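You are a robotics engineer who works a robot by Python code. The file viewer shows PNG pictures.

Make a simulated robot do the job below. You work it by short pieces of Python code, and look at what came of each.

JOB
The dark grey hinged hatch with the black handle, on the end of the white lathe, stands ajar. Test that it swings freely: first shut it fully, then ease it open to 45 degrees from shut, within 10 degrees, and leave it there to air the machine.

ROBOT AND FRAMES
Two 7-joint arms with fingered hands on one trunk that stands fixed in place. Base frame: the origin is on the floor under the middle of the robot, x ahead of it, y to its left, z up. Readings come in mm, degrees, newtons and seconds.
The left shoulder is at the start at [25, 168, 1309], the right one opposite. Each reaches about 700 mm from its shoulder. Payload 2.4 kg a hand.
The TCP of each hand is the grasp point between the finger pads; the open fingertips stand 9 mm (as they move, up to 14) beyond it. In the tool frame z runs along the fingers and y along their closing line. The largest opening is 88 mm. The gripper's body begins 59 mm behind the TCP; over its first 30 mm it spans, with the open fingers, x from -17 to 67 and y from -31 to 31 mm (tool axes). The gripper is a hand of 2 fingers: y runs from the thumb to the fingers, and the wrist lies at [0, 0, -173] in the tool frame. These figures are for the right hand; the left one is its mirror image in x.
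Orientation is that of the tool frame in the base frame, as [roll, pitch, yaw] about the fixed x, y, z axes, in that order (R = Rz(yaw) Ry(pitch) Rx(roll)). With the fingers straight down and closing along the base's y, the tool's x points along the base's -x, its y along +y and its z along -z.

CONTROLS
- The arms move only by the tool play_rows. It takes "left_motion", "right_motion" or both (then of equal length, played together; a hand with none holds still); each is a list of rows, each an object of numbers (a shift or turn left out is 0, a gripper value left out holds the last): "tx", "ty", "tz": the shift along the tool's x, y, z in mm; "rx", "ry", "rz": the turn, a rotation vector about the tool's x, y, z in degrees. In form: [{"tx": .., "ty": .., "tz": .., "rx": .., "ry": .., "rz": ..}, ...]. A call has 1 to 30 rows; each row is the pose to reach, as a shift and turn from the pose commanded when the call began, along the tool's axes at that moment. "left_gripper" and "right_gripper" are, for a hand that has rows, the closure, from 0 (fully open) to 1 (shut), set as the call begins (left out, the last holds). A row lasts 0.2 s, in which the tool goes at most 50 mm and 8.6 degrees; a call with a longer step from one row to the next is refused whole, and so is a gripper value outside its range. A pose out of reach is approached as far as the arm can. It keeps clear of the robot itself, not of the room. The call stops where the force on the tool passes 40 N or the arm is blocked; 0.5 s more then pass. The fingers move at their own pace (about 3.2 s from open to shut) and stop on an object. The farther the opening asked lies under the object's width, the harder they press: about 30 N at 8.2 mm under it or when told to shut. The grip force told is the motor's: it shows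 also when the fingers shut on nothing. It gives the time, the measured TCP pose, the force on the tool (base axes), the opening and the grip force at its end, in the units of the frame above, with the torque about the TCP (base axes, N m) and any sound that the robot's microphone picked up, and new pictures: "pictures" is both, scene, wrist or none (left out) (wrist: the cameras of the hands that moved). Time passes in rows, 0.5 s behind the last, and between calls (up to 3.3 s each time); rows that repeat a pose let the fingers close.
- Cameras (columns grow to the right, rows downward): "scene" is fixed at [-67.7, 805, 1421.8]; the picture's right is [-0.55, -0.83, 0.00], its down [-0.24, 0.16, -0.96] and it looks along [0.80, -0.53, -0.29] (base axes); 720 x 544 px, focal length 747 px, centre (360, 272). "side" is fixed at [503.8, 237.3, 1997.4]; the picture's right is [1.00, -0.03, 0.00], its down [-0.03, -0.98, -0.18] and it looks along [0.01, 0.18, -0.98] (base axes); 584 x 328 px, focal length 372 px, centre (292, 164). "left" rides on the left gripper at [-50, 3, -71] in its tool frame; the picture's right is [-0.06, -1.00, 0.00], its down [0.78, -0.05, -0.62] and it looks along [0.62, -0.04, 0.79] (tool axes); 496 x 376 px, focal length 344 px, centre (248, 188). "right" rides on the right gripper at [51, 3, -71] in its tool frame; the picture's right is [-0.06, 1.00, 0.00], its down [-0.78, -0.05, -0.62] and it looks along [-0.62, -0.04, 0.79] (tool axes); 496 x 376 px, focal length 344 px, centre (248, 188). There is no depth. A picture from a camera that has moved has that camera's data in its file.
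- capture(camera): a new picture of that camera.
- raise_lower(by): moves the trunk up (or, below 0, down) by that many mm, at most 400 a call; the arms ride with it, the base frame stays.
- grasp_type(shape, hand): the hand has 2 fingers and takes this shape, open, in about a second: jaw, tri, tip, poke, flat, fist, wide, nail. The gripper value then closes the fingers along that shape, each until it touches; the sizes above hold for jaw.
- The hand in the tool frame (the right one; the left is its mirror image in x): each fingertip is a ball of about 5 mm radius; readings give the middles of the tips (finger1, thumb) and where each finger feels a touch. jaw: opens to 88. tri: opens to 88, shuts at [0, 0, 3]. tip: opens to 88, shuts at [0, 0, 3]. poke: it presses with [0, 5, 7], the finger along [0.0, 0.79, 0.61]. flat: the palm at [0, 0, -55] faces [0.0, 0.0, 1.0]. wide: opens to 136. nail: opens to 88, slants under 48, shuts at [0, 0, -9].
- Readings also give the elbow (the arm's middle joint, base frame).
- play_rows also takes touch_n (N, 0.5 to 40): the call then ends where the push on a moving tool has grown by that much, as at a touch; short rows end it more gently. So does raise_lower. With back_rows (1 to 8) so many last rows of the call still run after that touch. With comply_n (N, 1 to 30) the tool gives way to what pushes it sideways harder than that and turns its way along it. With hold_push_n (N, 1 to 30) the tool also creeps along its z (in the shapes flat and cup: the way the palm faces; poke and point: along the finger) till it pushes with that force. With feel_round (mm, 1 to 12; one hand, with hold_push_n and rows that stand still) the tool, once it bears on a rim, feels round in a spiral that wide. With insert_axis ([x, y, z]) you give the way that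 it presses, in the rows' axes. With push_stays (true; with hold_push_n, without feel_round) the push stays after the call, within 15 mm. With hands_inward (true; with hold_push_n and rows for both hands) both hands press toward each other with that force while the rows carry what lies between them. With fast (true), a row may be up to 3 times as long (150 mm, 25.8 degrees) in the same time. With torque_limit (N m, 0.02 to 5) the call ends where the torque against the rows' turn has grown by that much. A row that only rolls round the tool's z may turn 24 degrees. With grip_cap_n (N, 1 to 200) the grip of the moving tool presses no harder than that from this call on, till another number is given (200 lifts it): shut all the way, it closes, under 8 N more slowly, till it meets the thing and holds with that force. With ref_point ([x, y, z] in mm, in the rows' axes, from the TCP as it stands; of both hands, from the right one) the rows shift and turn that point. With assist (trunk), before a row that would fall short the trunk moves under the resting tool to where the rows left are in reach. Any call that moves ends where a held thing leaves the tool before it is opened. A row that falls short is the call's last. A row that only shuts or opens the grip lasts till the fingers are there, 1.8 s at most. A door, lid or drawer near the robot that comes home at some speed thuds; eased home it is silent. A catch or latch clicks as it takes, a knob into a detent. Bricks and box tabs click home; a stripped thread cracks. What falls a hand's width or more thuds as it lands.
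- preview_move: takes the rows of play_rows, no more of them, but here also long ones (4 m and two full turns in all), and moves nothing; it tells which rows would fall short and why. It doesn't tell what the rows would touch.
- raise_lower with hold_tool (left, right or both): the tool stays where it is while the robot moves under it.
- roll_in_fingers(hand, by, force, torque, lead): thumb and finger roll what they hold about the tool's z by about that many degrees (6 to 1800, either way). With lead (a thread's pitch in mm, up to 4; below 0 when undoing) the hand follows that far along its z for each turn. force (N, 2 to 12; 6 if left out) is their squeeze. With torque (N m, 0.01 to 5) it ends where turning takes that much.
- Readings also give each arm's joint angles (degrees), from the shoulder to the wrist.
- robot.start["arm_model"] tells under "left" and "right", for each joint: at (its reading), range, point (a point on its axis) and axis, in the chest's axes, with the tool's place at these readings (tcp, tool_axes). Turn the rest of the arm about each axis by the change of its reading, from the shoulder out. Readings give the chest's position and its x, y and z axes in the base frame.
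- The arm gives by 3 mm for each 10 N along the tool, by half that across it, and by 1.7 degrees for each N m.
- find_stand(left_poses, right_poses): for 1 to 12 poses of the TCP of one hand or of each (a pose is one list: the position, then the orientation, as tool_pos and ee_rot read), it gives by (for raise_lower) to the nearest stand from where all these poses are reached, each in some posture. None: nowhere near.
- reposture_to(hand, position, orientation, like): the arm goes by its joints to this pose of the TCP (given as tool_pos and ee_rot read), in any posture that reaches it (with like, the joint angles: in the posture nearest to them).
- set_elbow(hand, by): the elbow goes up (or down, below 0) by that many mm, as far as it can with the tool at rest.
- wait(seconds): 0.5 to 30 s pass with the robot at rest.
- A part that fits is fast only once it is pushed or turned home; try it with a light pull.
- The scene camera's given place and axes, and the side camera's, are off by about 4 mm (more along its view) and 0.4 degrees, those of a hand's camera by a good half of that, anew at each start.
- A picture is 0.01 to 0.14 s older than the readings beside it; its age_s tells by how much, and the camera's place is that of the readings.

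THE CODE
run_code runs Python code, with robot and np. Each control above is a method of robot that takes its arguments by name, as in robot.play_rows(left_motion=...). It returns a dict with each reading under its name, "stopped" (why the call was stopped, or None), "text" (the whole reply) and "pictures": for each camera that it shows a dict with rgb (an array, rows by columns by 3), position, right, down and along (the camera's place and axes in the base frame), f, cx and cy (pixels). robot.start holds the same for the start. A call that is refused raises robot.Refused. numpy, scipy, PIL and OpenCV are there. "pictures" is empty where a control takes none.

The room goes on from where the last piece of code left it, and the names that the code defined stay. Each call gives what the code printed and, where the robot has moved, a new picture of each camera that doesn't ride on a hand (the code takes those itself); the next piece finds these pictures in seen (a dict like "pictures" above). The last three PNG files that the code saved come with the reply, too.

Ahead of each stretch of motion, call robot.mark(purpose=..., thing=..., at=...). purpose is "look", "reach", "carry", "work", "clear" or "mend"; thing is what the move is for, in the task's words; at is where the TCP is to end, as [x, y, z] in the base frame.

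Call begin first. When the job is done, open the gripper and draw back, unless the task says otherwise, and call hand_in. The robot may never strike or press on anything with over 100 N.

Request:
begin()

```text
The code runs in /workdir/runs/start0.
clock: 0.0
left_tool_pos: [294.0, 399.6, 1214.2]
left_ee_rot: [-180.0, -0.2, 180.0]
left_wrist_force: [0.0, -0.4, -0.1]
left_torque: [0.0, -0.02, -0.02]
left_width: 87.8
left_grasp_force: 0.1
left_shape: jaw
left_fingertips: [[-0.3, 49.1, 3.3], [0.3, -50.1, 2.8]]
left_joint angles: [26.2, 84.5, -3.8, 105.1, 90.5, -111.7, 106.5]
left_elbow: [63.3, 436.9, 1296.2]
right_tool_pos: [357.0, 40.0, 1221.3]
right_ee_rot: [-180.0, -0.1, 180.0]
right_wrist_force: [0.1, 0.0, -0.2]
right_torque: [-0.03, 0.01, -0.02]
right_width: 87.8
right_grasp_force: 0.0
right_shape: jaw
right_fingertips: [[-0.1, 49.4, 3.8], [-0.2, -49.1, 4.0]]
right_joint angles: [85.0, 8.6, -63.9, 93.8, 84.8, -115.3, -7.4]
right_elbow: [295.7, -182.4, 1290.4]
trunk travel left (down, up): [-538.0, 312.0]
chest position: [9.0, 2.2, 1310.1]
chest axes: [[0.9997, 0.0, -0.0241], [0.0, 1.0, -0.0018], [0.0241, 0.0018, 0.9997]]
at 0 s; pictures: scene, side
```

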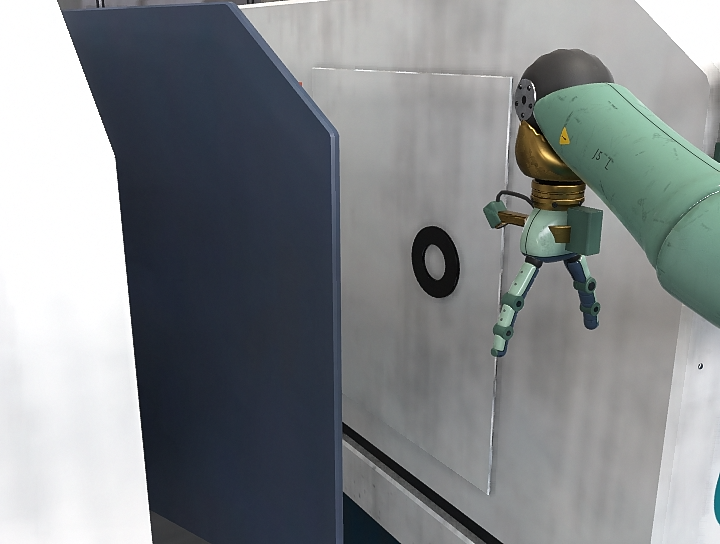

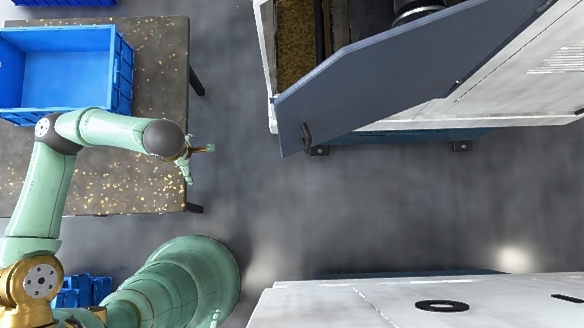

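```python
from PIL import Image
import json
print(robot.start.keys())
for k,v in robot.start['pictures'].items():
    print(k,{a:b for a,b in v.items() if a!='rgb'})
print(robot.start['arm_model'])
P={}
for c in ['side','left','right','scene']:
    r=robot.capture(camera=c)
    P[c]=r['pictures'][c]
    print(c,{a:b for a,b in P[c].items() if a!='rgb'})
def sv(p,n,s=1,box=None):
    im=Image.fromarray(np.asarray(p['rgb']).astype(np.uint8))
    if box: im=im.crop(box)
    im.resize((int(im.width*s),int(im.height*s)),Image.BICUBIC).save(n)
sv(P['side'],'side.png',3)
sv(P['left'],'left.png',2)
sv(P['right'],'right.png',2)
```

```text
dict_keys(['stopped', 'text', 'clock', 'left_tool_pos', 'left_ee_rot', 'left_wrist_force', 'left_torque', 'left_width', 'left_grasp_force', 'left_shape', 'left_fingertips', 'left_joint angles', 'left_elbow', 'right_tool_pos', 'right_ee_rot', 'right_wrist_force', 'right_torque', 'right_width', 'right_grasp_force', 'right_shape', 'right_fingertips', 'right_joint angles', 'right_elbow', 'trunk travel left (down, up)', 'chest position', 'chest axes', 'pictures', 'arm_model'])
scene {'position': array([ -67.7,  805. , 1421.8]), 'right': array([-0.5538, -0.8327,  0.    ]), 'down': array([-0.2426,  0.1613, -0.9566]), 'along': array([ 0.7966, -0.5297, -0.2913]), 'f': 747.3, 'cx': 360.0, 'cy': 272.0, 'age_s': 0.04}
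right {'position': array([ 304.6,   42.5, 1292.7]), 'right': array([ 0.0618,  0.9981, -0.0016]), 'down': array([ 0.7856, -0.0476,  0.617 ]), 'along': array([ 0.6157, -0.0394, -0.7869]), 'f': 344.5, 'cx': 248.0, 'cy': 188.0, 'age_s': 0.047}
left {'position': array([ 346.6,  402.9, 1285.6]), 'right': array([ 6.41e-02, -9.98e-01, -5.00e-04]), 'down': array([-0.7839, -0.0507,  0.6188]), 'along': array([-0.6176, -0.0392, -0.7856]), 'f': 344.5, 'cx': 248.0, 'cy': 188.0, 'age_s': 0.025}
side {'position': array([ 503.8,  237.3, 1997.4]), 'right': array([ 0.9995, -0.031 ,  0.    ]), 'down': array([-0.0305, -0.9831, -0.1808]), 'along': array([ 0.0056,  0.1807, -0.9835]), 'f': 371.7, 'cx': 292.0, 'cy': 164.0, 'age_s': 0.027}
{'left': {'at': [26.18, 84.46, -3.8, 105.07, 90.48, -111.75, 106.54], 'range': [[-66.0, 170.0], [-23.0, 147.0], [-147.0, 147.0], [2.0, 144.0], [-164.0, 164.0], [-115.0, 115.0], [-172.0, 172.0]], 'point': [[16.2, 101.4, 0.5], [16.2, 165.5, 0.6], [19.7, 246.2, -6.2], [53.2, 434.4, -11.8], [131.2, 439.6, 20.1], [280.7, 394.5, 86.7], [282.1, 394.7, 31.7]], 'axis': [[0.0, -1.0, -0.0018], [0.8962, -0.0008, 0.4437], [-0.0428, -0.9955, 0.0848], [0.3813, -0.0947, -0.9196], [-0.8806, 0.2656, -0.3925], [-0.2846, -0.9586, -0.0102], [-0.0257, -0.003, 0.9997]], 'slides': [False, False, False, False, False, False, False], 'tcp': [285.1, 395.0, -86.3], 'tool_axes': [[-0.9997, 0.0, -0.0257], [-0.0001, 1.0, 0.003], [0.0257, 0.003, -0.9997]]}, 'right': {'at': [84.98, 8.58, -63.95, 93.79, 84.84, -115.3, -7.4], 'range': [[-66.0, 170.0], [-23.0, 147.0], [-147.0, 147.0], [2.0, 144.0], [-164.0, 164.0], [-115.0, 115.0], [-172.0, 172.0]], 'point': [[16.2, -106.1, 0.1], [16.2, -170.2, 0.0], [96.2, -182.3, -6.8], [287.3, -186.1, -10.9], [323.1, -117.1, 22.1], [340.9, 34.9, 95.5], [342.4,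 35.1, 40.5]], 'axis': [[0.0, -1.0, -0.0018], [-0.0846, 0.0018, -0.9964], [0.9853, -0.1491, -0.084], [0.0107, -0.4359, 0.8999], [0.1053, 0.8955, 0.4325], [0.9913, -0.1289, 0.0256], [0.0261, 0.0024, -0.9997]], 'slides': [False, False, False, False, False, False, False], 'tcp': [345.4, 35.4, -77.5], 'tool_axes': [[-0.9997, 0.0001, -0.0261], [0.0, 1.0, 0.0024], [0.0261, 0.0024, -0.9997]]}}
side {'position': array([ 503.8,  237.3, 1997.4]), 'right': array([ 0.9995, -0.031 ,  0.    ]), 'down': array([-0.0305, -0.9831, -0.1808]), 'along': array([ 0.0056,  0.1807, -0.9835]), 'f': 371.7, 'cx': 292.0, 'cy': 164.0, 'age_s': 0.027}
left {'position': array([ 346.6,  402.9, 1285.6]), 'right': array([ 6.41e-02, -9.98e-01, -5.00e-04]), 'down': array([-0.7839, -0.0507,  0.6188]), 'along': array([-0.6176, -0.0392, -0.7856]), 'f': 344.5, 'cx': 248.0, 'cy': 188.0, 'age_s': 0.025}
right {'position': array([ 304.6,   42.5, 1292.7]), 'right': array([ 0.0618,  0.9981, -0.0016]), 'down': array([ 0.7856, -0.0476,  0.617 ]), 'along': array([ 0.6157, -0.0394, -0.7869]), 'f': 344.5, 'cx': 248.0, 'cy': 188.0, 'age_s': 0.047}
scene {'position': array([ -67.7,  805. , 1421.8]), 'right': array([-0.5538, -0.8327,  0.    ]), 'down': array([-0.2426,  0.1613, -0.9566]), 'along': array([ 0.7966, -0.5297, -0.2913]), 'f': 747.3, 'cx': 360.0, 'cy': 272.0, 'age_s': 0.04}
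at 0 s; pictures: side.png, left.png, right.png
```

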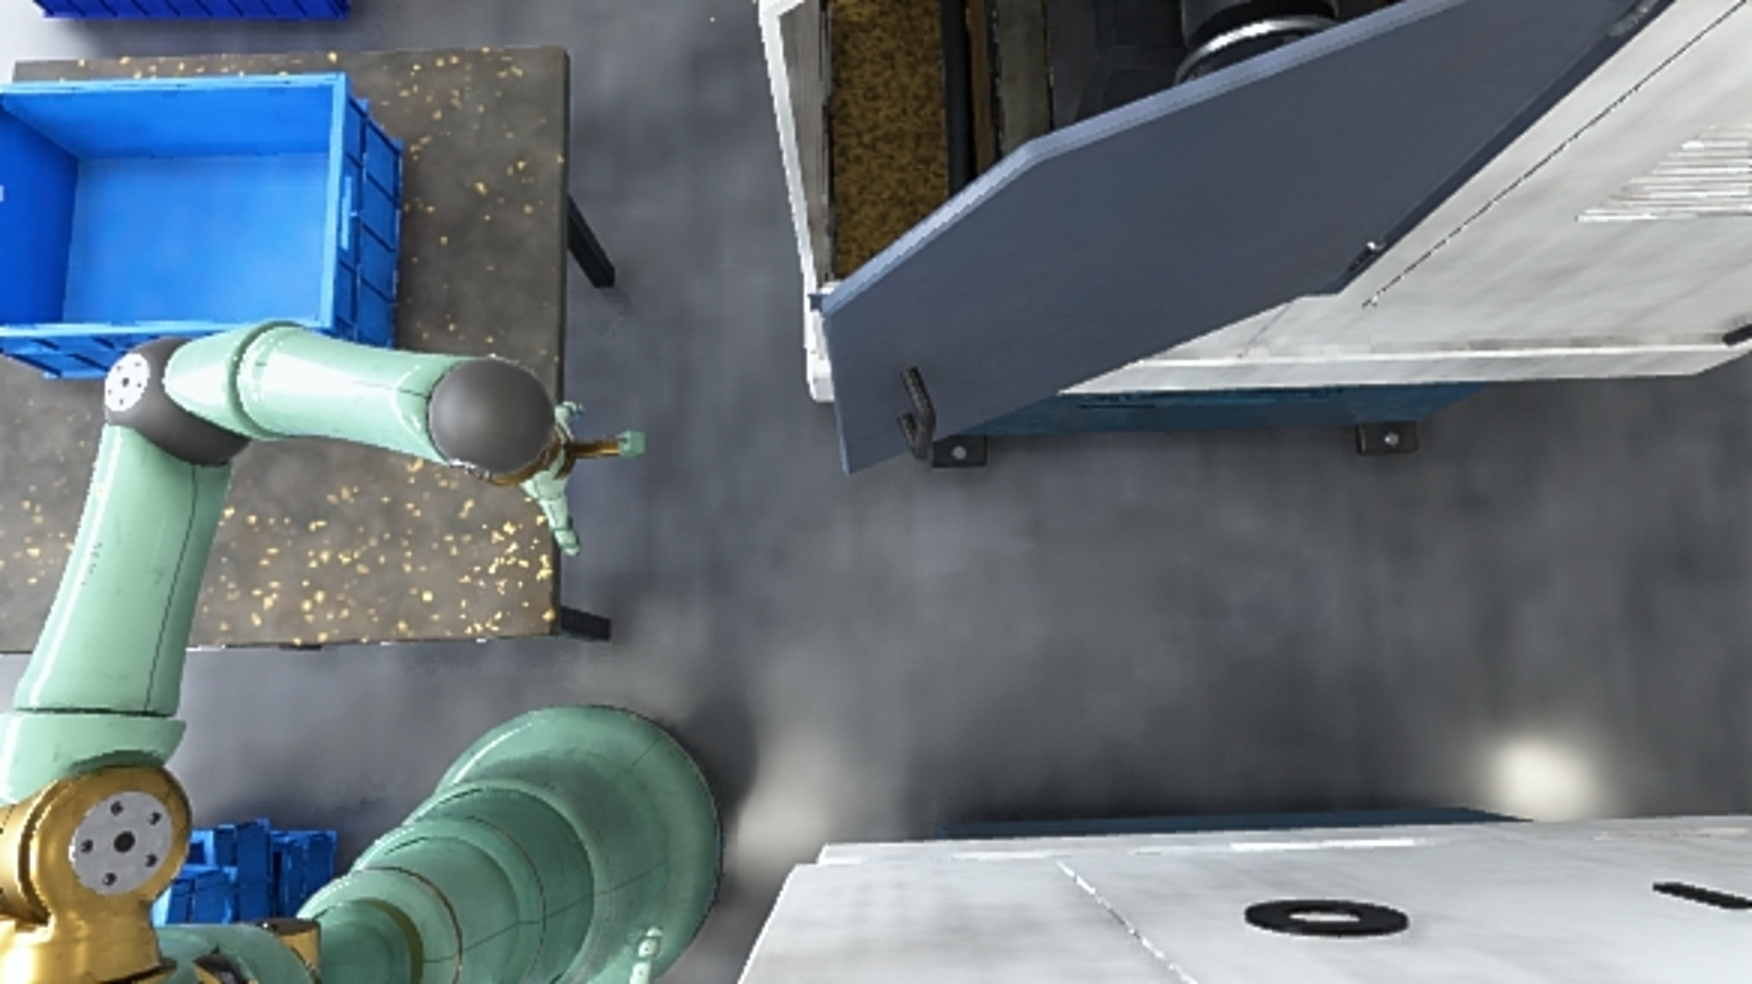

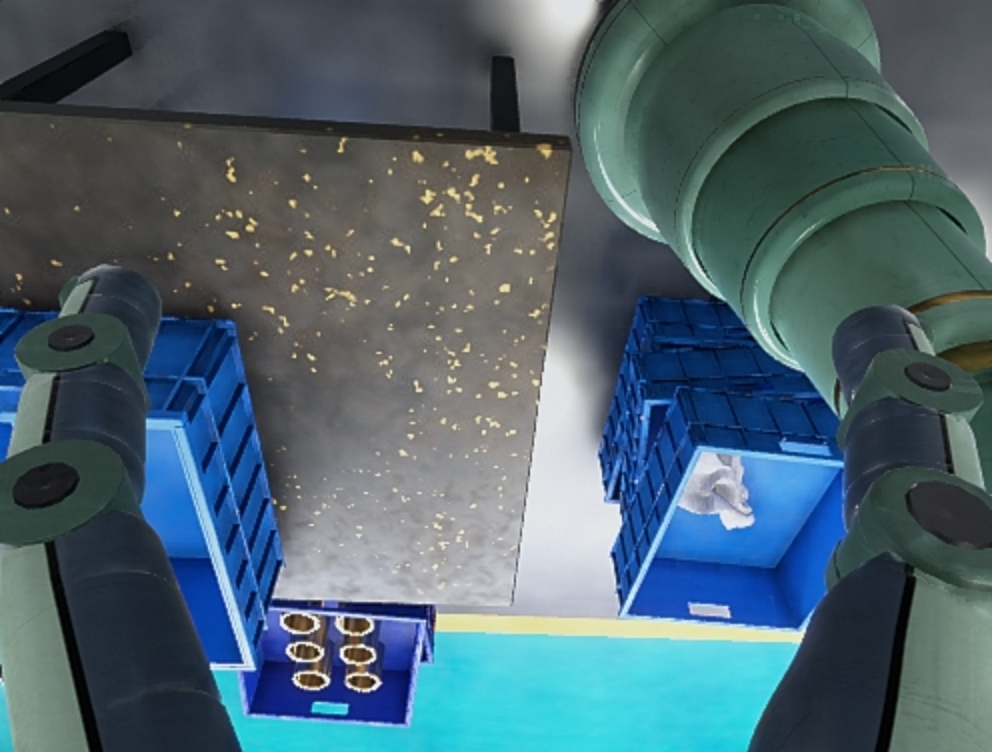

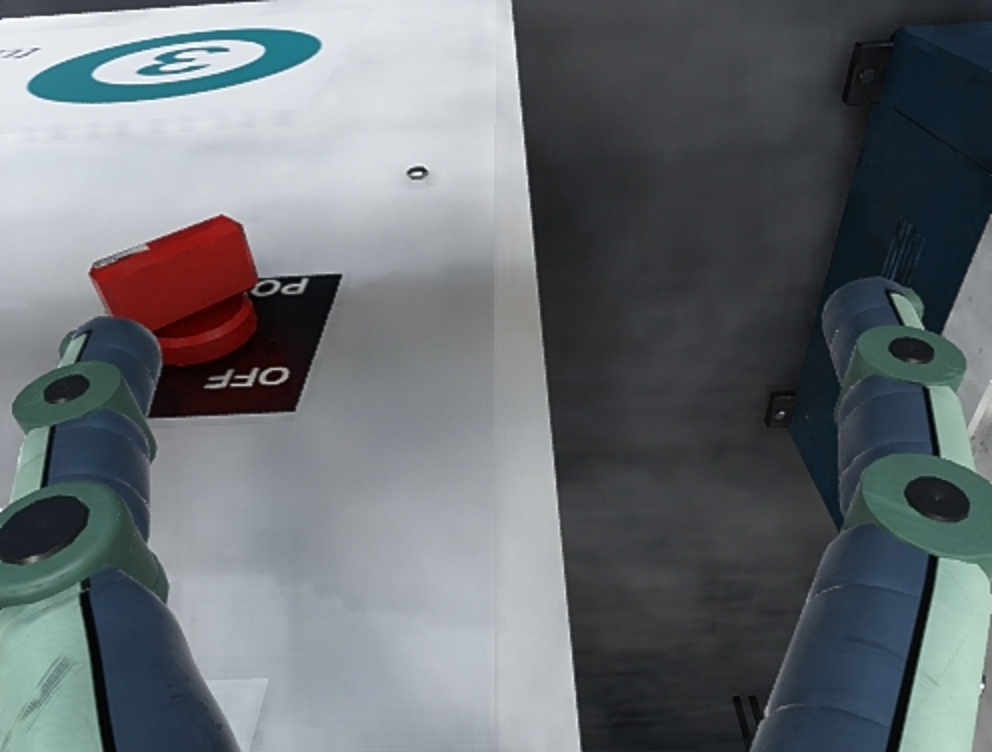

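```python
def ray(p,u,v):
    d=np.array(p['along'])+(u-p['cx'])/p['f']*np.array(p['right'])+(v-p['cy'])/p['f']*np.array(p['down'])
    return np.array(p['position'],float),d/np.linalg.norm(d)
def tri(*rs):
    A=np.zeros((3,3));b=np.zeros(3)
    for o,d in rs:
        M=np.eye(3)-np.outer(d,d);A+=M;b+=M@o
    x=np.linalg.solve(A,b)
    return x.round(1),[round(float(np.linalg.norm(np.cross(x-o,d))),1) for o,d in rs]
def proj(p,X):
    d=np.array(X,float)-p['position'];z=d@p['along']
    return np.array([p['cx']+p['f']*(d@p['right'])/z,p['cy']+p['f']*(d@p['down'])/z])
def atz(p,u,v,z):
    o,d=ray(p,u,v);return (o+d*(z-o[2])/d[2]).round(1)
print(tri(ray(P['scene'],338,135),ray(P['side'],275,102)))
print(tri(ray(P['scene'],233,3),ray(P['side'],343,50)))
# average frames
def avg(c,n=6):
    a=[robot.capture(camera=c)['pictures'][c] for i in range(n)]
    p=dict(a[-1]);p['rgb']=np.mean([x['rgb'] for x in a],axis=0);return p
S0=avg('side');C0=avg('scene')
sv(S0,'a.png',8,(250,70,380,180))
sv(S0,'b.png',6,(380,0,584,160))
sv(C0,'c.png',2)
```

```text
(array([ 477.9,  469.1, 1349.4]), [3.9, 3.9])
(array([ 590. ,  509.4, 1459.6]), [4.6, 4.6])
at 0 s; pictures: a.png, b.png, c.png
```

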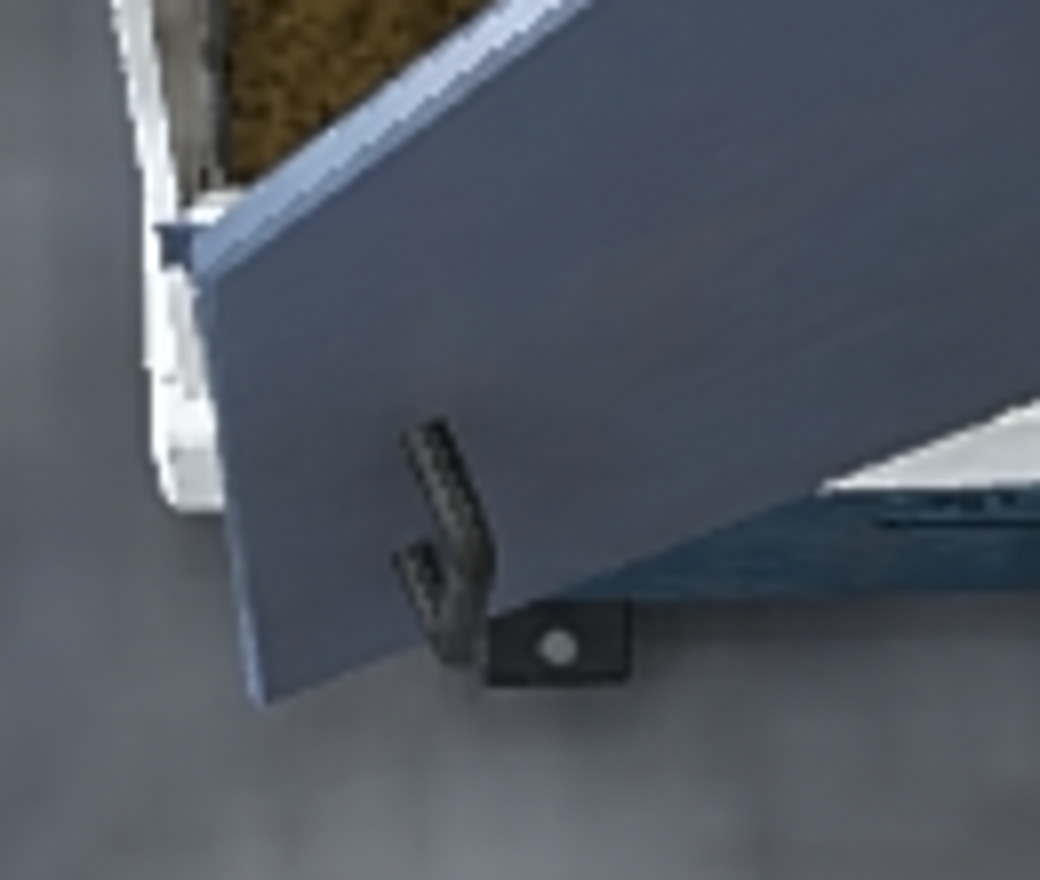

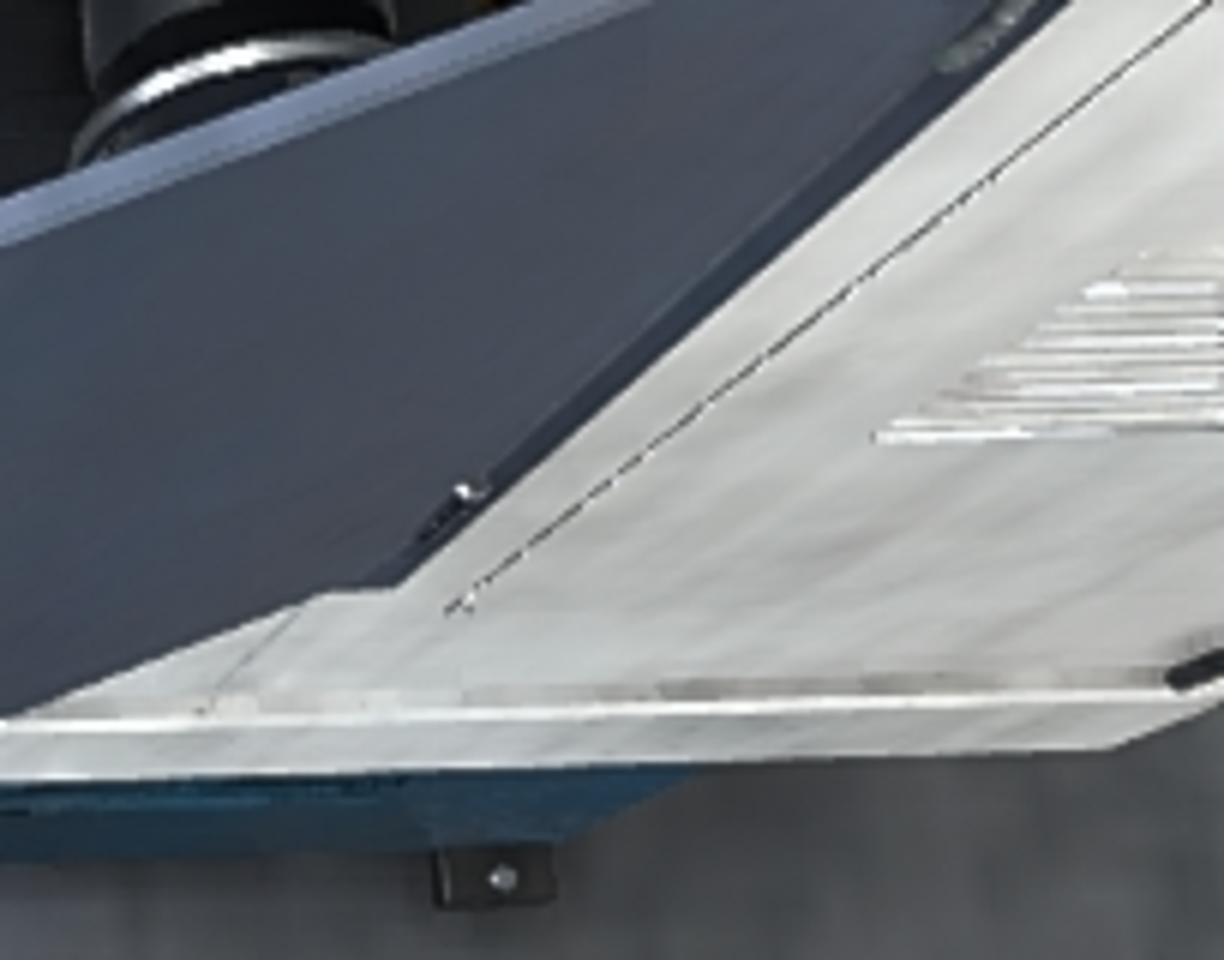

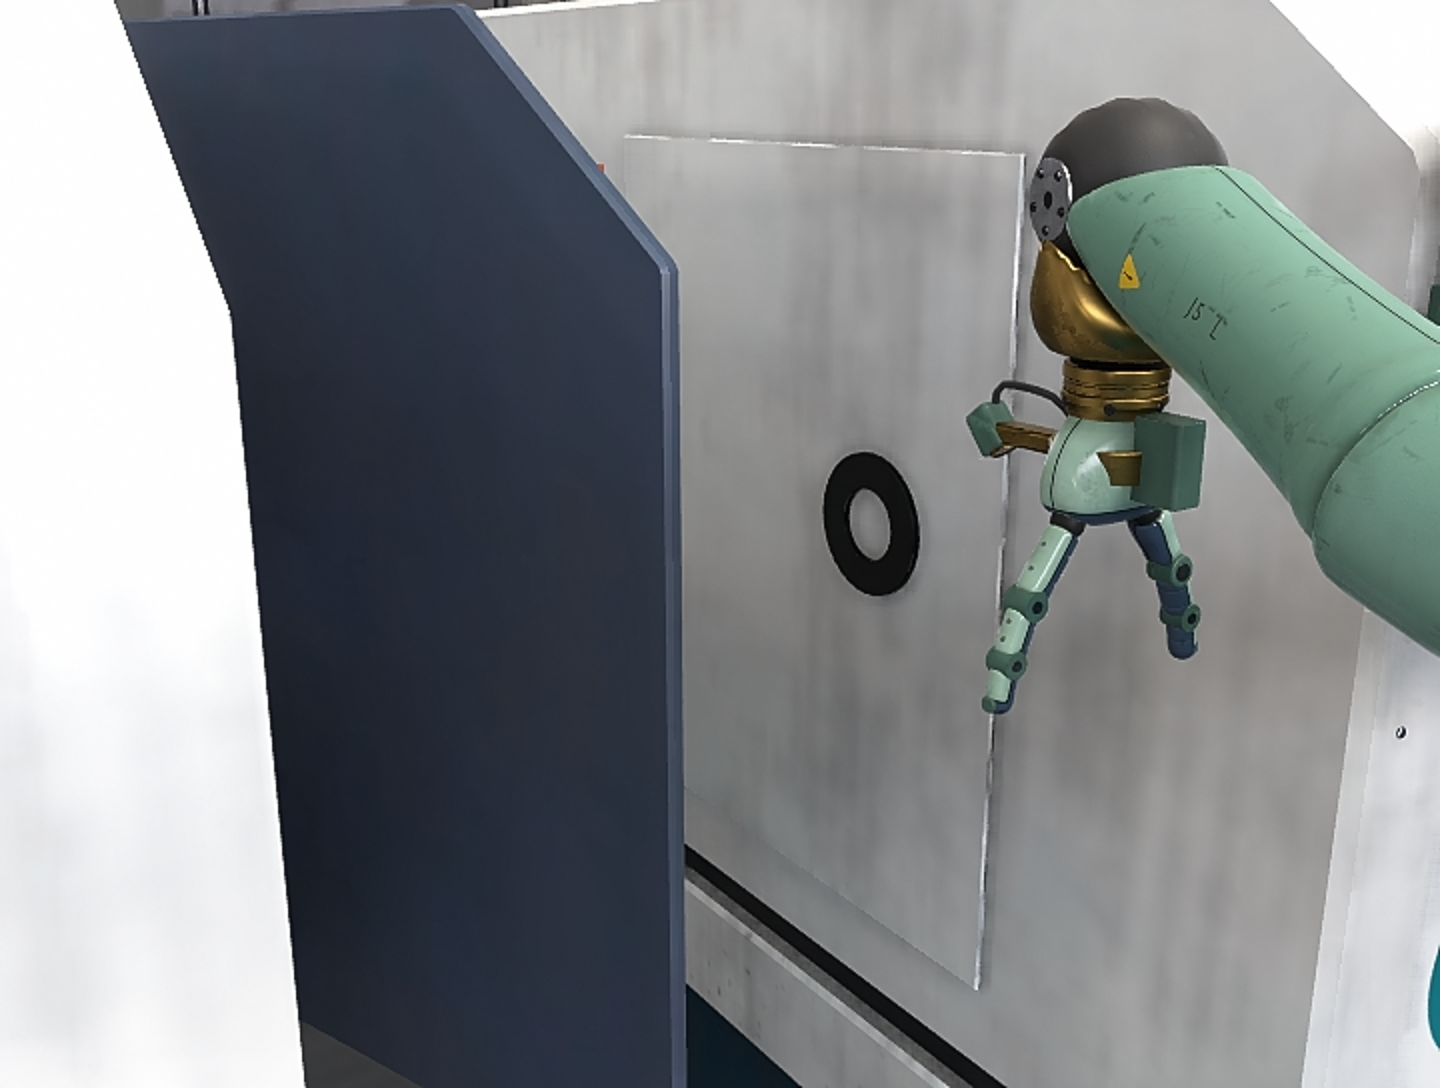

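```python
S=S0;C=C0
print('top edge', atz(S,380,41,1455),atz(S,488,0,1455), atz(S,344,54,1455))
for z in [780,800,820,850,880,900]:
    print(z,'corner',atz(S,283.5,158,z),'hinge-bottom',atz(S,434,99,z),'scene bottom',atz(C,151,511,z),atz(C,211,543,z))
print('lathe dir',atz(S,380,121.0,700),atz(S,573,116.5,700), atz(S,380,130.5,500),atz(S,564,124.7,500))
print('feet',atz(S,319.6,151,10),atz(S,463.7,146.3,10))
print('feet tri',tri(ray(S,319.6,151),ray(P['right'],434,37.5)),tri(ray(S,463.7,146.3),ray(P['right'],391,204)))
print('ring',tri(ray(S,442,305),ray(C,436,262)))
# lathe front corner
print(tri(ray(S,253,3),ray(C,116,158)))
print('hand check',proj(S,[294,399.6+49,1211]),proj(S,[294,399.6-50,1211]),proj(C,[294,399.6+49,1211]),proj(C,[294,399.6-50,1211]))
```

```text
top edge [ 652.   530.1 1455. ] [ 831.6  596.3 1455. ] [ 593.9  509.8 1455. ]
780 corner [483.  482.2 780. ] hinge-bottom [1006.1  673.1  780. ] scene bottom [871.4 541.5 780. ] [756.  498.1 780. ]
800 corner [483.3 478.2 800. ] hinge-bottom [997.9 666.  800. ] scene bottom [842.1 549.7 800. ] [730.3 507.7 800. ]
820 corner [483.7 474.2 820. ] hinge-bottom [989.6 658.8 820. ] scene bottom [812.9 557.9 820. ] [704.6 517.2 820. ]
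850 corner [484.2 468.1 850. ] hinge-bottom [977.2 648.1 850. ] scene bottom [769.  570.2 850. ] [666.1 531.6 850. ]
880 corner [484.7 462.1 880. ] hinge-bottom [964.9 637.3 880. ] scene bottom [725.1 582.5 880. ] [627.6 545.9 880. ]
900 corner [485.  458.1 900. ] hinge-bottom [956.6 630.2 900. ] scene bottom [695.8 590.7 900. ] [602.  555.5 900. ]
lathe dir [835.  624.2 700. ] [1537.4  619.5  700. ] [883.1 642.9 500. ] [1653.2  644.   500. ]
feet [668.3 670.1  10. ] [1459.4  671.9   10. ]
feet tri (array([668. , 664.2,  31.6]), [1.8, 1.8]) (array([1464.6,  677.2,   -4.1]), [2.7, 2.7])
ring (array([ 845.7,   55. , 1081.7]), [5.7, 5.7])
(array([ 441.3,  667.3, 1351.4]), [4.5, 4.5])
hand check [192.82021476 136.8716259 ] [192.02087601 181.90532159] [493.91287811 350.31629532] [586.30710125 323.16433005]
at 0 s; pictures: none, as the robot has not moved
```

```python
th=np.radians(20.0)
u=np.array([np.cos(th),np.sin(th),0]); n=np.array([np.sin(th),-np.cos(th),0]) # outward
p0=np.array([593.9,508.5,0])
def onplane(p,uu,vv,off=0):
    o,d=ray(p,uu,vv);return (o+d*((p0+off*n-o)@n)/(d@n)).round(1)
print('standoffs',onplane(S,303.2,123.8),onplane(S,301.6,139.2))
for off in [30,35,40,45,50]:
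    print(off,onplane(S,309,140,off),onplane(S,307,151,off))
for off in [0,3,6]:
    print('hinges',off,onplane(S,458.3,82,off),onplane(S,451,89,off),onplane(S,538,9,off),onplane(S,548,1,off))
print('edge',onplane(S,276.5,105),onplane(S,283.5,158),onplane(S,434,99))
sv(S0,'a.png',24,(292,116,322,158))
```

```text
standoffs [ 538.   488.2 1152.2] [ 538.   488.1 1004.8]
30 [ 553.1  461.7 1099. ] [553.1 461.7 971.8]
35 [ 551.8  455.9 1122.2] [551.9 456.  998.2]
40 [ 550.5  450.1 1145.3] [ 550.6  450.2 1024.6]
45 [ 549.2  444.4 1168.5] [ 549.3  444.4 1051.1]
50 [ 548.   438.6 1191.6] [ 548.   438.6 1077.5]
hinges 0 [1009.9  659.9  958.1] [1012.4  660.8  900.9] [1006.   658.5 1326.5] [1010.2  660.  1350.1]
hinges 3 [1003.1  654.2  972. ] [1005.6  655.2  915.6] [ 999.3  652.9 1335.5] [1003.4  654.4 1358.7]
hinges 6 [996.3 648.6 986. ] [998.8 649.5 930.3] [ 992.6  647.2 1344.5] [ 996.6  648.7 1367.4]
edge [ 482.5  467.9 1345.9] [484.1 468.6 847.9] [977.2 648.  850.2]
at 0 s; pictures: a.png
```

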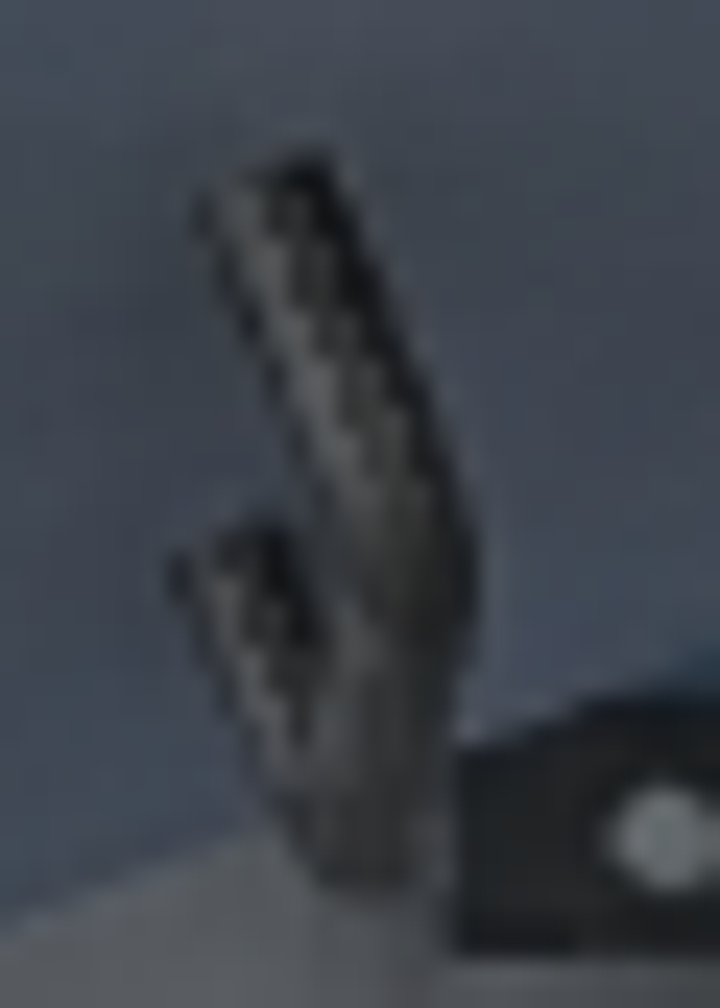

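```python
L0=P['left'];R0=P['right']
print('table corner',tri(ray(S,186,211),ray(L0,285,74)))
print('crate top corner',tri(ray(S,110.5,110.5),ray(L0,92,210)))
print('other machine corner (side)',[atz(S,264,289,z) for z in (500,600,700)],[atz(S,246,327,z) for z in (1000,1100,1200)])
print('screw',tri(ray(C,700.5,366.3),ray(R0,208.5,86.5)))
def atx(p,u,v,x):
    o,d=ray(p,u,v);return (o+d*(x-o[0])/d[0]).round(1)
for x in (400,410,420,440):
    print(x,[atx(R0,*q,x) for q in [(45,133),(111,108),(128,143),(170,137),(148,205),(256,0),(289,375)]])
from scipy.spatial.transform import Rotation as Rot
def Rh(phi,up=1,pitch=0):
    f=np.radians(phi);p=np.radians(pitch)
    z=np.array([np.cos(f)*np.cos(p),np.sin(f)*np.cos(p),-np.sin(p)])
    y=np.array([-np.sin(f),np.cos(f),0])*up
    x=np.cross(y,z)
    return np.stack([x,y,z],1)
def rpy(R): return Rot.from_matrix(R).as_euler('xyz',degrees=True)
H=np.array([997.,650.]);A,B=487.,34.5
def bar(t,z=1095):
    t=np.radians(t);return np.array([H[0]-A*np.cos(t)+B*np.sin(t),H[1]-A*np.sin(t)-B*np.cos(t),z])
print(Rh(40,1))
for up in (1,-1):
  for lst in ([(20,50),(0,40)],[(20,50),(0,40),(40,45)],[(20,50),(0,40),(43,43)],[(20,50),(0,40),(45,38)],[(45,50)],[(45,70)],[(45,100)]):
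    poses=[list(bar(t))+list(rpy(Rh(f,up,2))) for t,f in lst]
    r=robot.find_stand(left_poses=[[float(x) for x in p] for p in poses])
    print(up,lst,r['text'])
```

```text
table corner (array([131.6, 323.1, 677.4]), [0.7, 0.7])
crate top corner (array([-77. , 649.5, 832.8]), [2.0, 2.0])
other machine corner (side) [array([389.2,  25.7, 500. ]), array([396.8,  39.8, 600. ]), array([404.5,  54. , 700. ])] [array([ 380.4,    5.9, 1000. ]), array([ 392.8,   29.1, 1100. ]), array([ 405.2,   52.3, 1200. ])]
screw (array([ 396. ,    7. , 1052.1]), [2.3, 2.3])
400 [array([ 400. ,  -87.8, 1106.8]), array([ 400. ,  -56.8, 1075.7]), array([ 400. ,  -31.4, 1124.4]), array([ 400. ,   -8.3, 1120.2]), array([ 400. ,   -7.2, 1179.4]), array([400. ,  47.4, 723.8]), array([ 400. ,   47.4, 1251.6])]
410 [array([ 410. , -101.5, 1087.3]), array([ 410. ,  -67.2, 1053. ]), array([ 410. ,  -39.2, 1106.8]), array([ 410. ,  -13.6, 1102.1]), array([ 410. ,  -12.4, 1167.5]), array([410. ,  48. , 664.1]), array([ 410. ,   47.9, 1247.3])]
420 [array([ 420. , -115.1, 1067.8]), array([ 420. ,  -77.6, 1030.2]), array([ 420. ,  -46.9, 1089.2]), array([ 420. ,  -18.9, 1084. ]), array([ 420. ,  -17.6, 1155.6]), array([420. ,  48.5, 604.5]), array([ 420. ,   48.4, 1243. ])]
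440 [array([ 440. , -142.4, 1028.8]), array([440. , -98.4, 984.7]), array([ 440. ,  -62.4, 1053.9]), array([ 440. ,  -29.6, 1047.8]), array([ 440. ,  -28. , 1131.9]), array([440. ,  49.5, 485.2]), array([ 440. ,   49.4, 1234.4])]
[[-0.         -0.64278761  0.76604444]
 [ 0.          0.76604444  0.64278761]
 [-1.          0.         -0.        ]]
1 [(20, 50), (0, 40)] by: -200.0
1 [(20, 50), (0, 40), (40, 45)] by: -300.0
1 [(20, 50), (0, 40), (43, 43)] by: -300.0
1 [(20, 50), (0, 40), (45, 38)] by: -300.0
1 [(45, 50)] by: None
1 [(45, 70)] by: None
1 [(45, 100)] by: None
-1 [(20, 50), (0, 40)] by: -200.0
-1 [(20, 50), (0, 40), (40, 45)] by: -300.0
-1 [(20, 50), (0, 40), (43, 43)] by: -300.0
-1 [(20, 50), (0, 40), (45, 38)] by: -300.0
-1 [(45, 50)] by: None
-1 [(45, 70)] by: None
-1 [(45, 100)] by: None
at 0 s; pictures: scene, side
```

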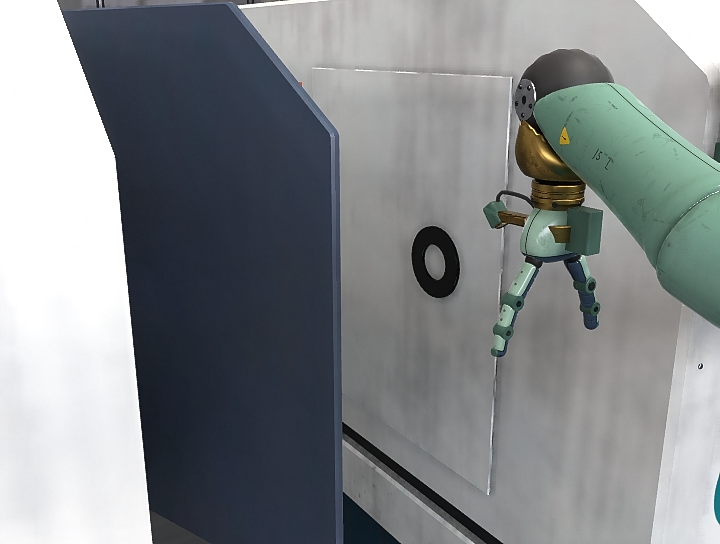

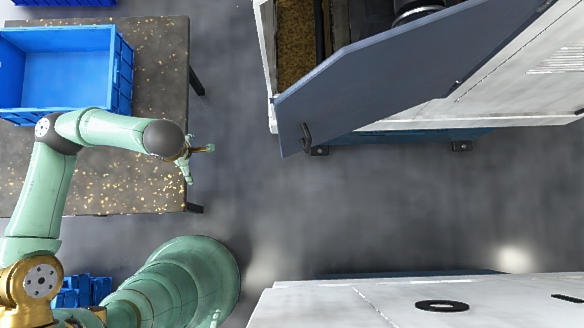

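```python
import time
def fs(poses):
    r=robot.find_stand(left_poses=[[float(x) for x in p] for p in poses]);return r.get('by')
t0=time.time()
for z in (1309,1110,1000,900):
    out=[]
    for x in (660,680,690,700,710,720,735,760):
        out.append((x,fs([[x,168,z]+list(rpy(Rh(0,1,2)))])))
    print(z,out,time.time()-t0)
```

```text
1309 [(660, 0.0), (680, 0.0), (690, 0.0), (700, None), (710, None), (720, None), (735, None), (760, None)] 1.3920955657958984
1110 [(660, -200.0), (680, -200.0), (690, -200.0), (700, -200.0), (710, -200.0), (720, None), (735, None), (760, None)] 2.8068881034851074
1000 [(660, -400.0), (680, -400.0), (690, -400.0), (700, -400.0), (710, -400.0), (720, -400.0), (735, -400.0), (760, None)] 4.171705961227417
900 [(660, -400.0), (680, -500.0), (690, -500.0), (700, -500.0), (710, -500.0), (720, -500.0), (735, -500.0), (760, -500.0)] 5.559550046920776
at 0 s; pictures: scene, side
```

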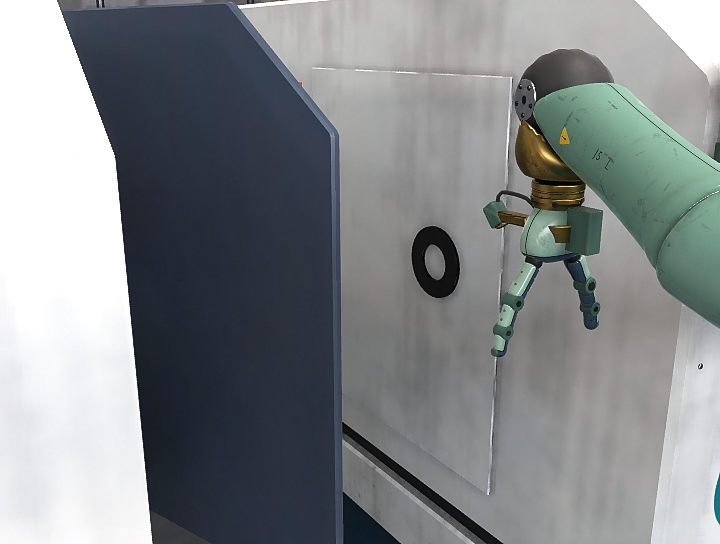

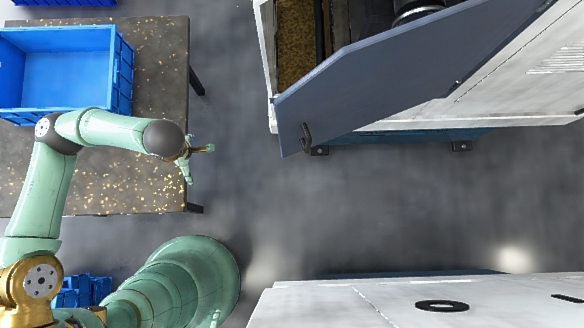

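```python
for z in (1055,1075,1100):
    for t in (45,0):
        fl=(35,40,45,50,55,60,65) if t else (0,5,10,20,40,60,70,80,90)
        print(z,t,[(f,fs([list(bar(t,z))+list(rpy(Rh(f,1,2)))])) for f in fl])
# max x per level
for z in (1309,1209,1109,1009,909):
    lo,hi=650,850
    for i in range(7):
        m=(lo+hi)/2
        b=fs([[m,168,z]+list(rpy(Rh(0,1,2)))])
        if b is not None and abs(b-(z-1309))<1: lo=m
        elif b is not None and b>(z-1309): lo=m
        else: hi=m
    print(z,lo)
```

```text
1055 45 [(35, -300.0), (40, -300.0), (45, None), (50, None), (55, None), (60, None), (65, None)]
1055 0 [(0, None), (5, None), (10, None), (20, -300.0), (40, -300.0), (60, -300.0), (70, -300.0), (80, None), (90, None)]
1075 45 [(35, -300.0), (40, -300.0), (45, None), (50, None), (55, None), (60, None), (65, None)]
1075 0 [(0, None), (5, None), (10, None), (20, -300.0), (40, -300.0), (60, -300.0), (70, -300.0), (80, None), (90, None)]
1100 45 [(35, -300.0), (40, -300.0), (45, None), (50, None), (55, None), (60, None), (65, None)]
1100 0 [(0, None), (5, None), (10, None), (20, -200.0), (40, -200.0), (60, -200.0), (70, -300.0), (80, None), (90, None)]
1309 693.75
1209 701.5625
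1109 712.5
1009 653.125
909 675.0
at 0 s; pictures: scene, side
```

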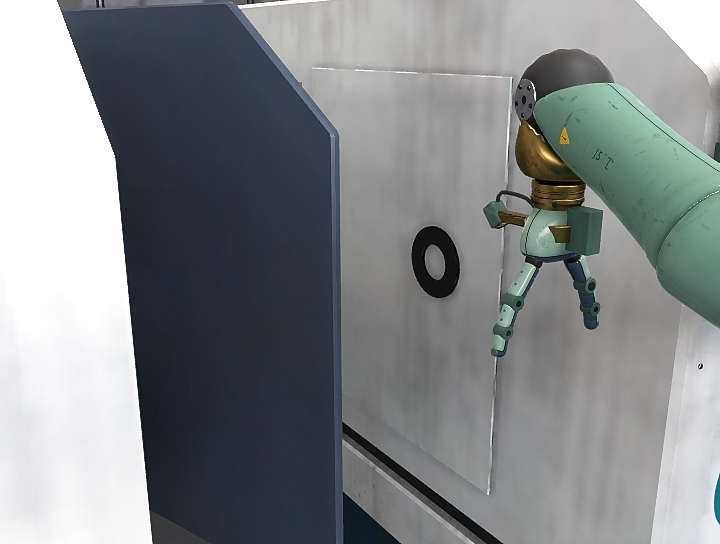

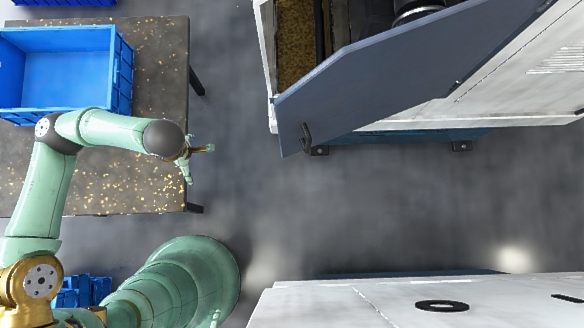

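```python
from scipy.spatial.transform import Slerp
def Rof(e): return Rot.from_euler('xyz',e,degrees=True).as_matrix()
st=robot.start
cmd={h:(np.array(st[h+'_tool_pos'],float),Rof(st[h+'_ee_rot'])) for h in ('left','right')}
def rows_of(h,poses):
    p0,R0_=cmd[h];out=[]
    for p,R in poses:
        t=R0_.T@(np.array(p)-p0);r=Rot.from_matrix(R0_.T@R).as_rotvec(degrees=True)
        out.append(dict(zip(['tx','ty','tz','rx','ry','rz'],[float(round(x,3)) for x in list(t)+list(r)])))
    return out
def ease(N): 
    s=np.arange(1,N+1)/N;return 0.5-0.5*np.cos(np.pi*s)
def wpath(h,p1,R1,N,back=173):
    p0,R0_=cmd[h];w0=p0-back*R0_[:,2];w1=np.array(p1)-back*R1[:,2]
    sl=Slerp([0,1],Rot.from_matrix([R0_,R1]));out=[]
    for s in ease(N):
        R=sl(min(s,1)).as_matrix();out.append((w0+(w1-w0)*s+back*R[:,2],R))
    return out
RL=Rh(50,1,0)
pl=bar(20,1368)-140*RL[:,2];print(pl)
N=21
LP=wpath('left',pl,RL,N)
p0,RR=cmd['right'];p1=np.array([255,-80,1210.]);pc=np.array([275,30,1221.])
RP=[((1-s)**2*p0+2*s*(1-s)*pc+s*s*p1,RR) for s in list(ease(16))+[1]*5]
r=robot.preview_move(left_motion=rows_of('left',LP),right_motion=rows_of('right',RP))
print(r)
print(np.array([p for p,R in LP]).round())
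```

```text
[ 461.17912327  343.77057275 1368.        ]
{'stopped': None, 'text': 'every row is in reach\nleft fingertips at the last pose, as now bent (base frame): [[424.0, 376.0, 1368.0], [500.0, 313.0, 1368.0]]\nright fingertips at the last pose, as now bent (base frame): [[253.0, -33.0, 1207.0], [253.0, -131.0, 1208.0]]', 'every row is in reach': '', 'left fingertips at the last pose, as now bent (base frame)': [[424.0, 376.0, 1368.0], [500.0, 313.0, 1368.0]], 'right fingertips at the last pose, as now bent (base frame)': [[253.0, -33.0, 1207.0], [253.0, -131.0, 1208.0]], 'pictures': {}}
[[ 296.  399. 1214.]
 [ 301.  398. 1214.]
 [ 309.  396. 1214.]
 [ 320.  394. 1214.]
 [ 334.  392. 1216.]
 [ 350.  389. 1218.]
 [ 367.  386. 1223.]
 [ 384.  384. 1230.]
 [ 401.  381. 1239.]
 [ 416.  379. 1251.]
 [ 430.  376. 1264.]
 [ 441.  373. 1279.]
 [ 450.  369. 1294.]
 [ 456.  365. 1309.]
 [ 460.  361. 1323.]
 [ 462.  357. 1336.]
 [ 463.  353. 1347.]
 [ 462.  349. 1356.]
 [ 462.  346. 1363.]
 [ 461.  344. 1367.]
 [ 461.  344. 1368.]]
at 0 s; pictures: scene, side
```

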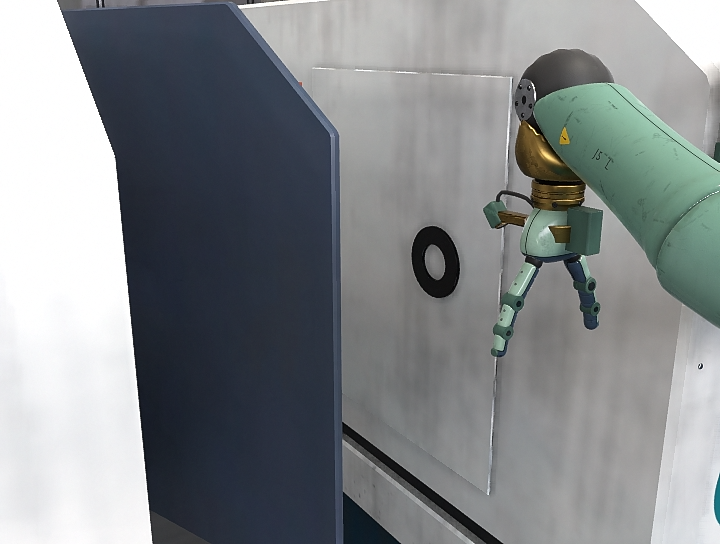

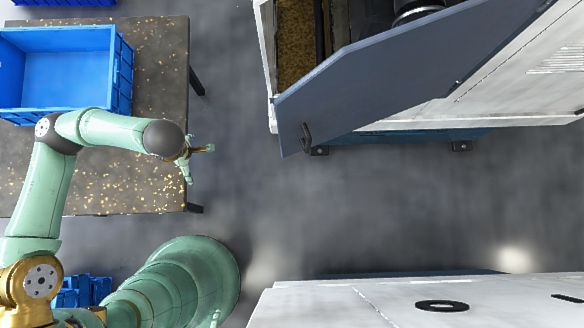

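```python
def play(left=None,right=None,show=True,**kw):
    a={}
    if left: a['left_motion']=rows_of('left',left)
    if right: a['right_motion']=rows_of('right',right)
    r=robot.play_rows(**a,**kw)
    for h,ps in (('left',left),('right',right)):
        if ps:
            cmd[h]=(np.array(ps[-1][0],float),ps[-1][1]) if not r['stopped'] else (np.array(r[h+'_tool_pos'],float),Rof(r[h+'_ee_rot']))
    if show: print(r['text'])
    return r
robot.mark(purpose='reach',thing='black handle of the hatch',at=[float(x) for x in bar(20,1068)])
r=play(LP,RP,left_gripper=0.55,pictures='wrist')
r1=r;L1=r['pictures']['left'];R1=r['pictures']['right']
sv(L1,'left.png',2);sv(R1,'right.png',2)
```

```text
clock: 5.2
left_tool_pos: [459.8, 342.1, 1367.8]
left_ee_rot: [13.0, 89.8, 63.1]
left_wrist_force: [0.8, -0.6, -0.4]
left_torque: [-0.02, 0.01, -0.01]
left_width: 38.9
left_grasp_force: 0.1
left_shape: jaw
left_fingertips: [[0.4, 24.2, 2.9], [-0.5, -24.9, 4.1]]
left_joint angles: [61.4, 49.9, -37.8, 114.9, -15.0, -101.7, 146.1]
left_elbow: [199.1, 361.7, 1237.7]
right_tool_pos: [252.8, -82.6, 1210.5]
right_ee_rot: [-180.0, -0.1, 180.0]
right_wrist_force: [0.9, 0.8, 0.2]
right_torque: [-0.03, 0.01, 0.0]
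right_width: 87.8
right_grasp_force: 0.1
right_shape: jaw
right_fingertips: [[-0.1, 49.4, 3.8], [-0.3, -50.0, 3.1]]
right_joint angles: [98.2, 42.2, -77.5, 134.8, 105.8, -98.4, 4.4]
right_elbow: [241.7, -328.9, 1340.9]
left joints allow a turn about the tool's z of: [360.0, -90.0]
right joints allow a turn about the tool's z of: [170.0, -180.0]
trunk travel left (down, up): [-538.0, 312.0]
chest position: [8.5, 0.1, 1308.5]
chest axes: [[0.9997, 0.0, -0.0242], [0.0, 1.0, -0.0004], [0.0242, 0.0004, 0.9997]]
at 5 s; pictures: scene, side, left.png, right.png
```

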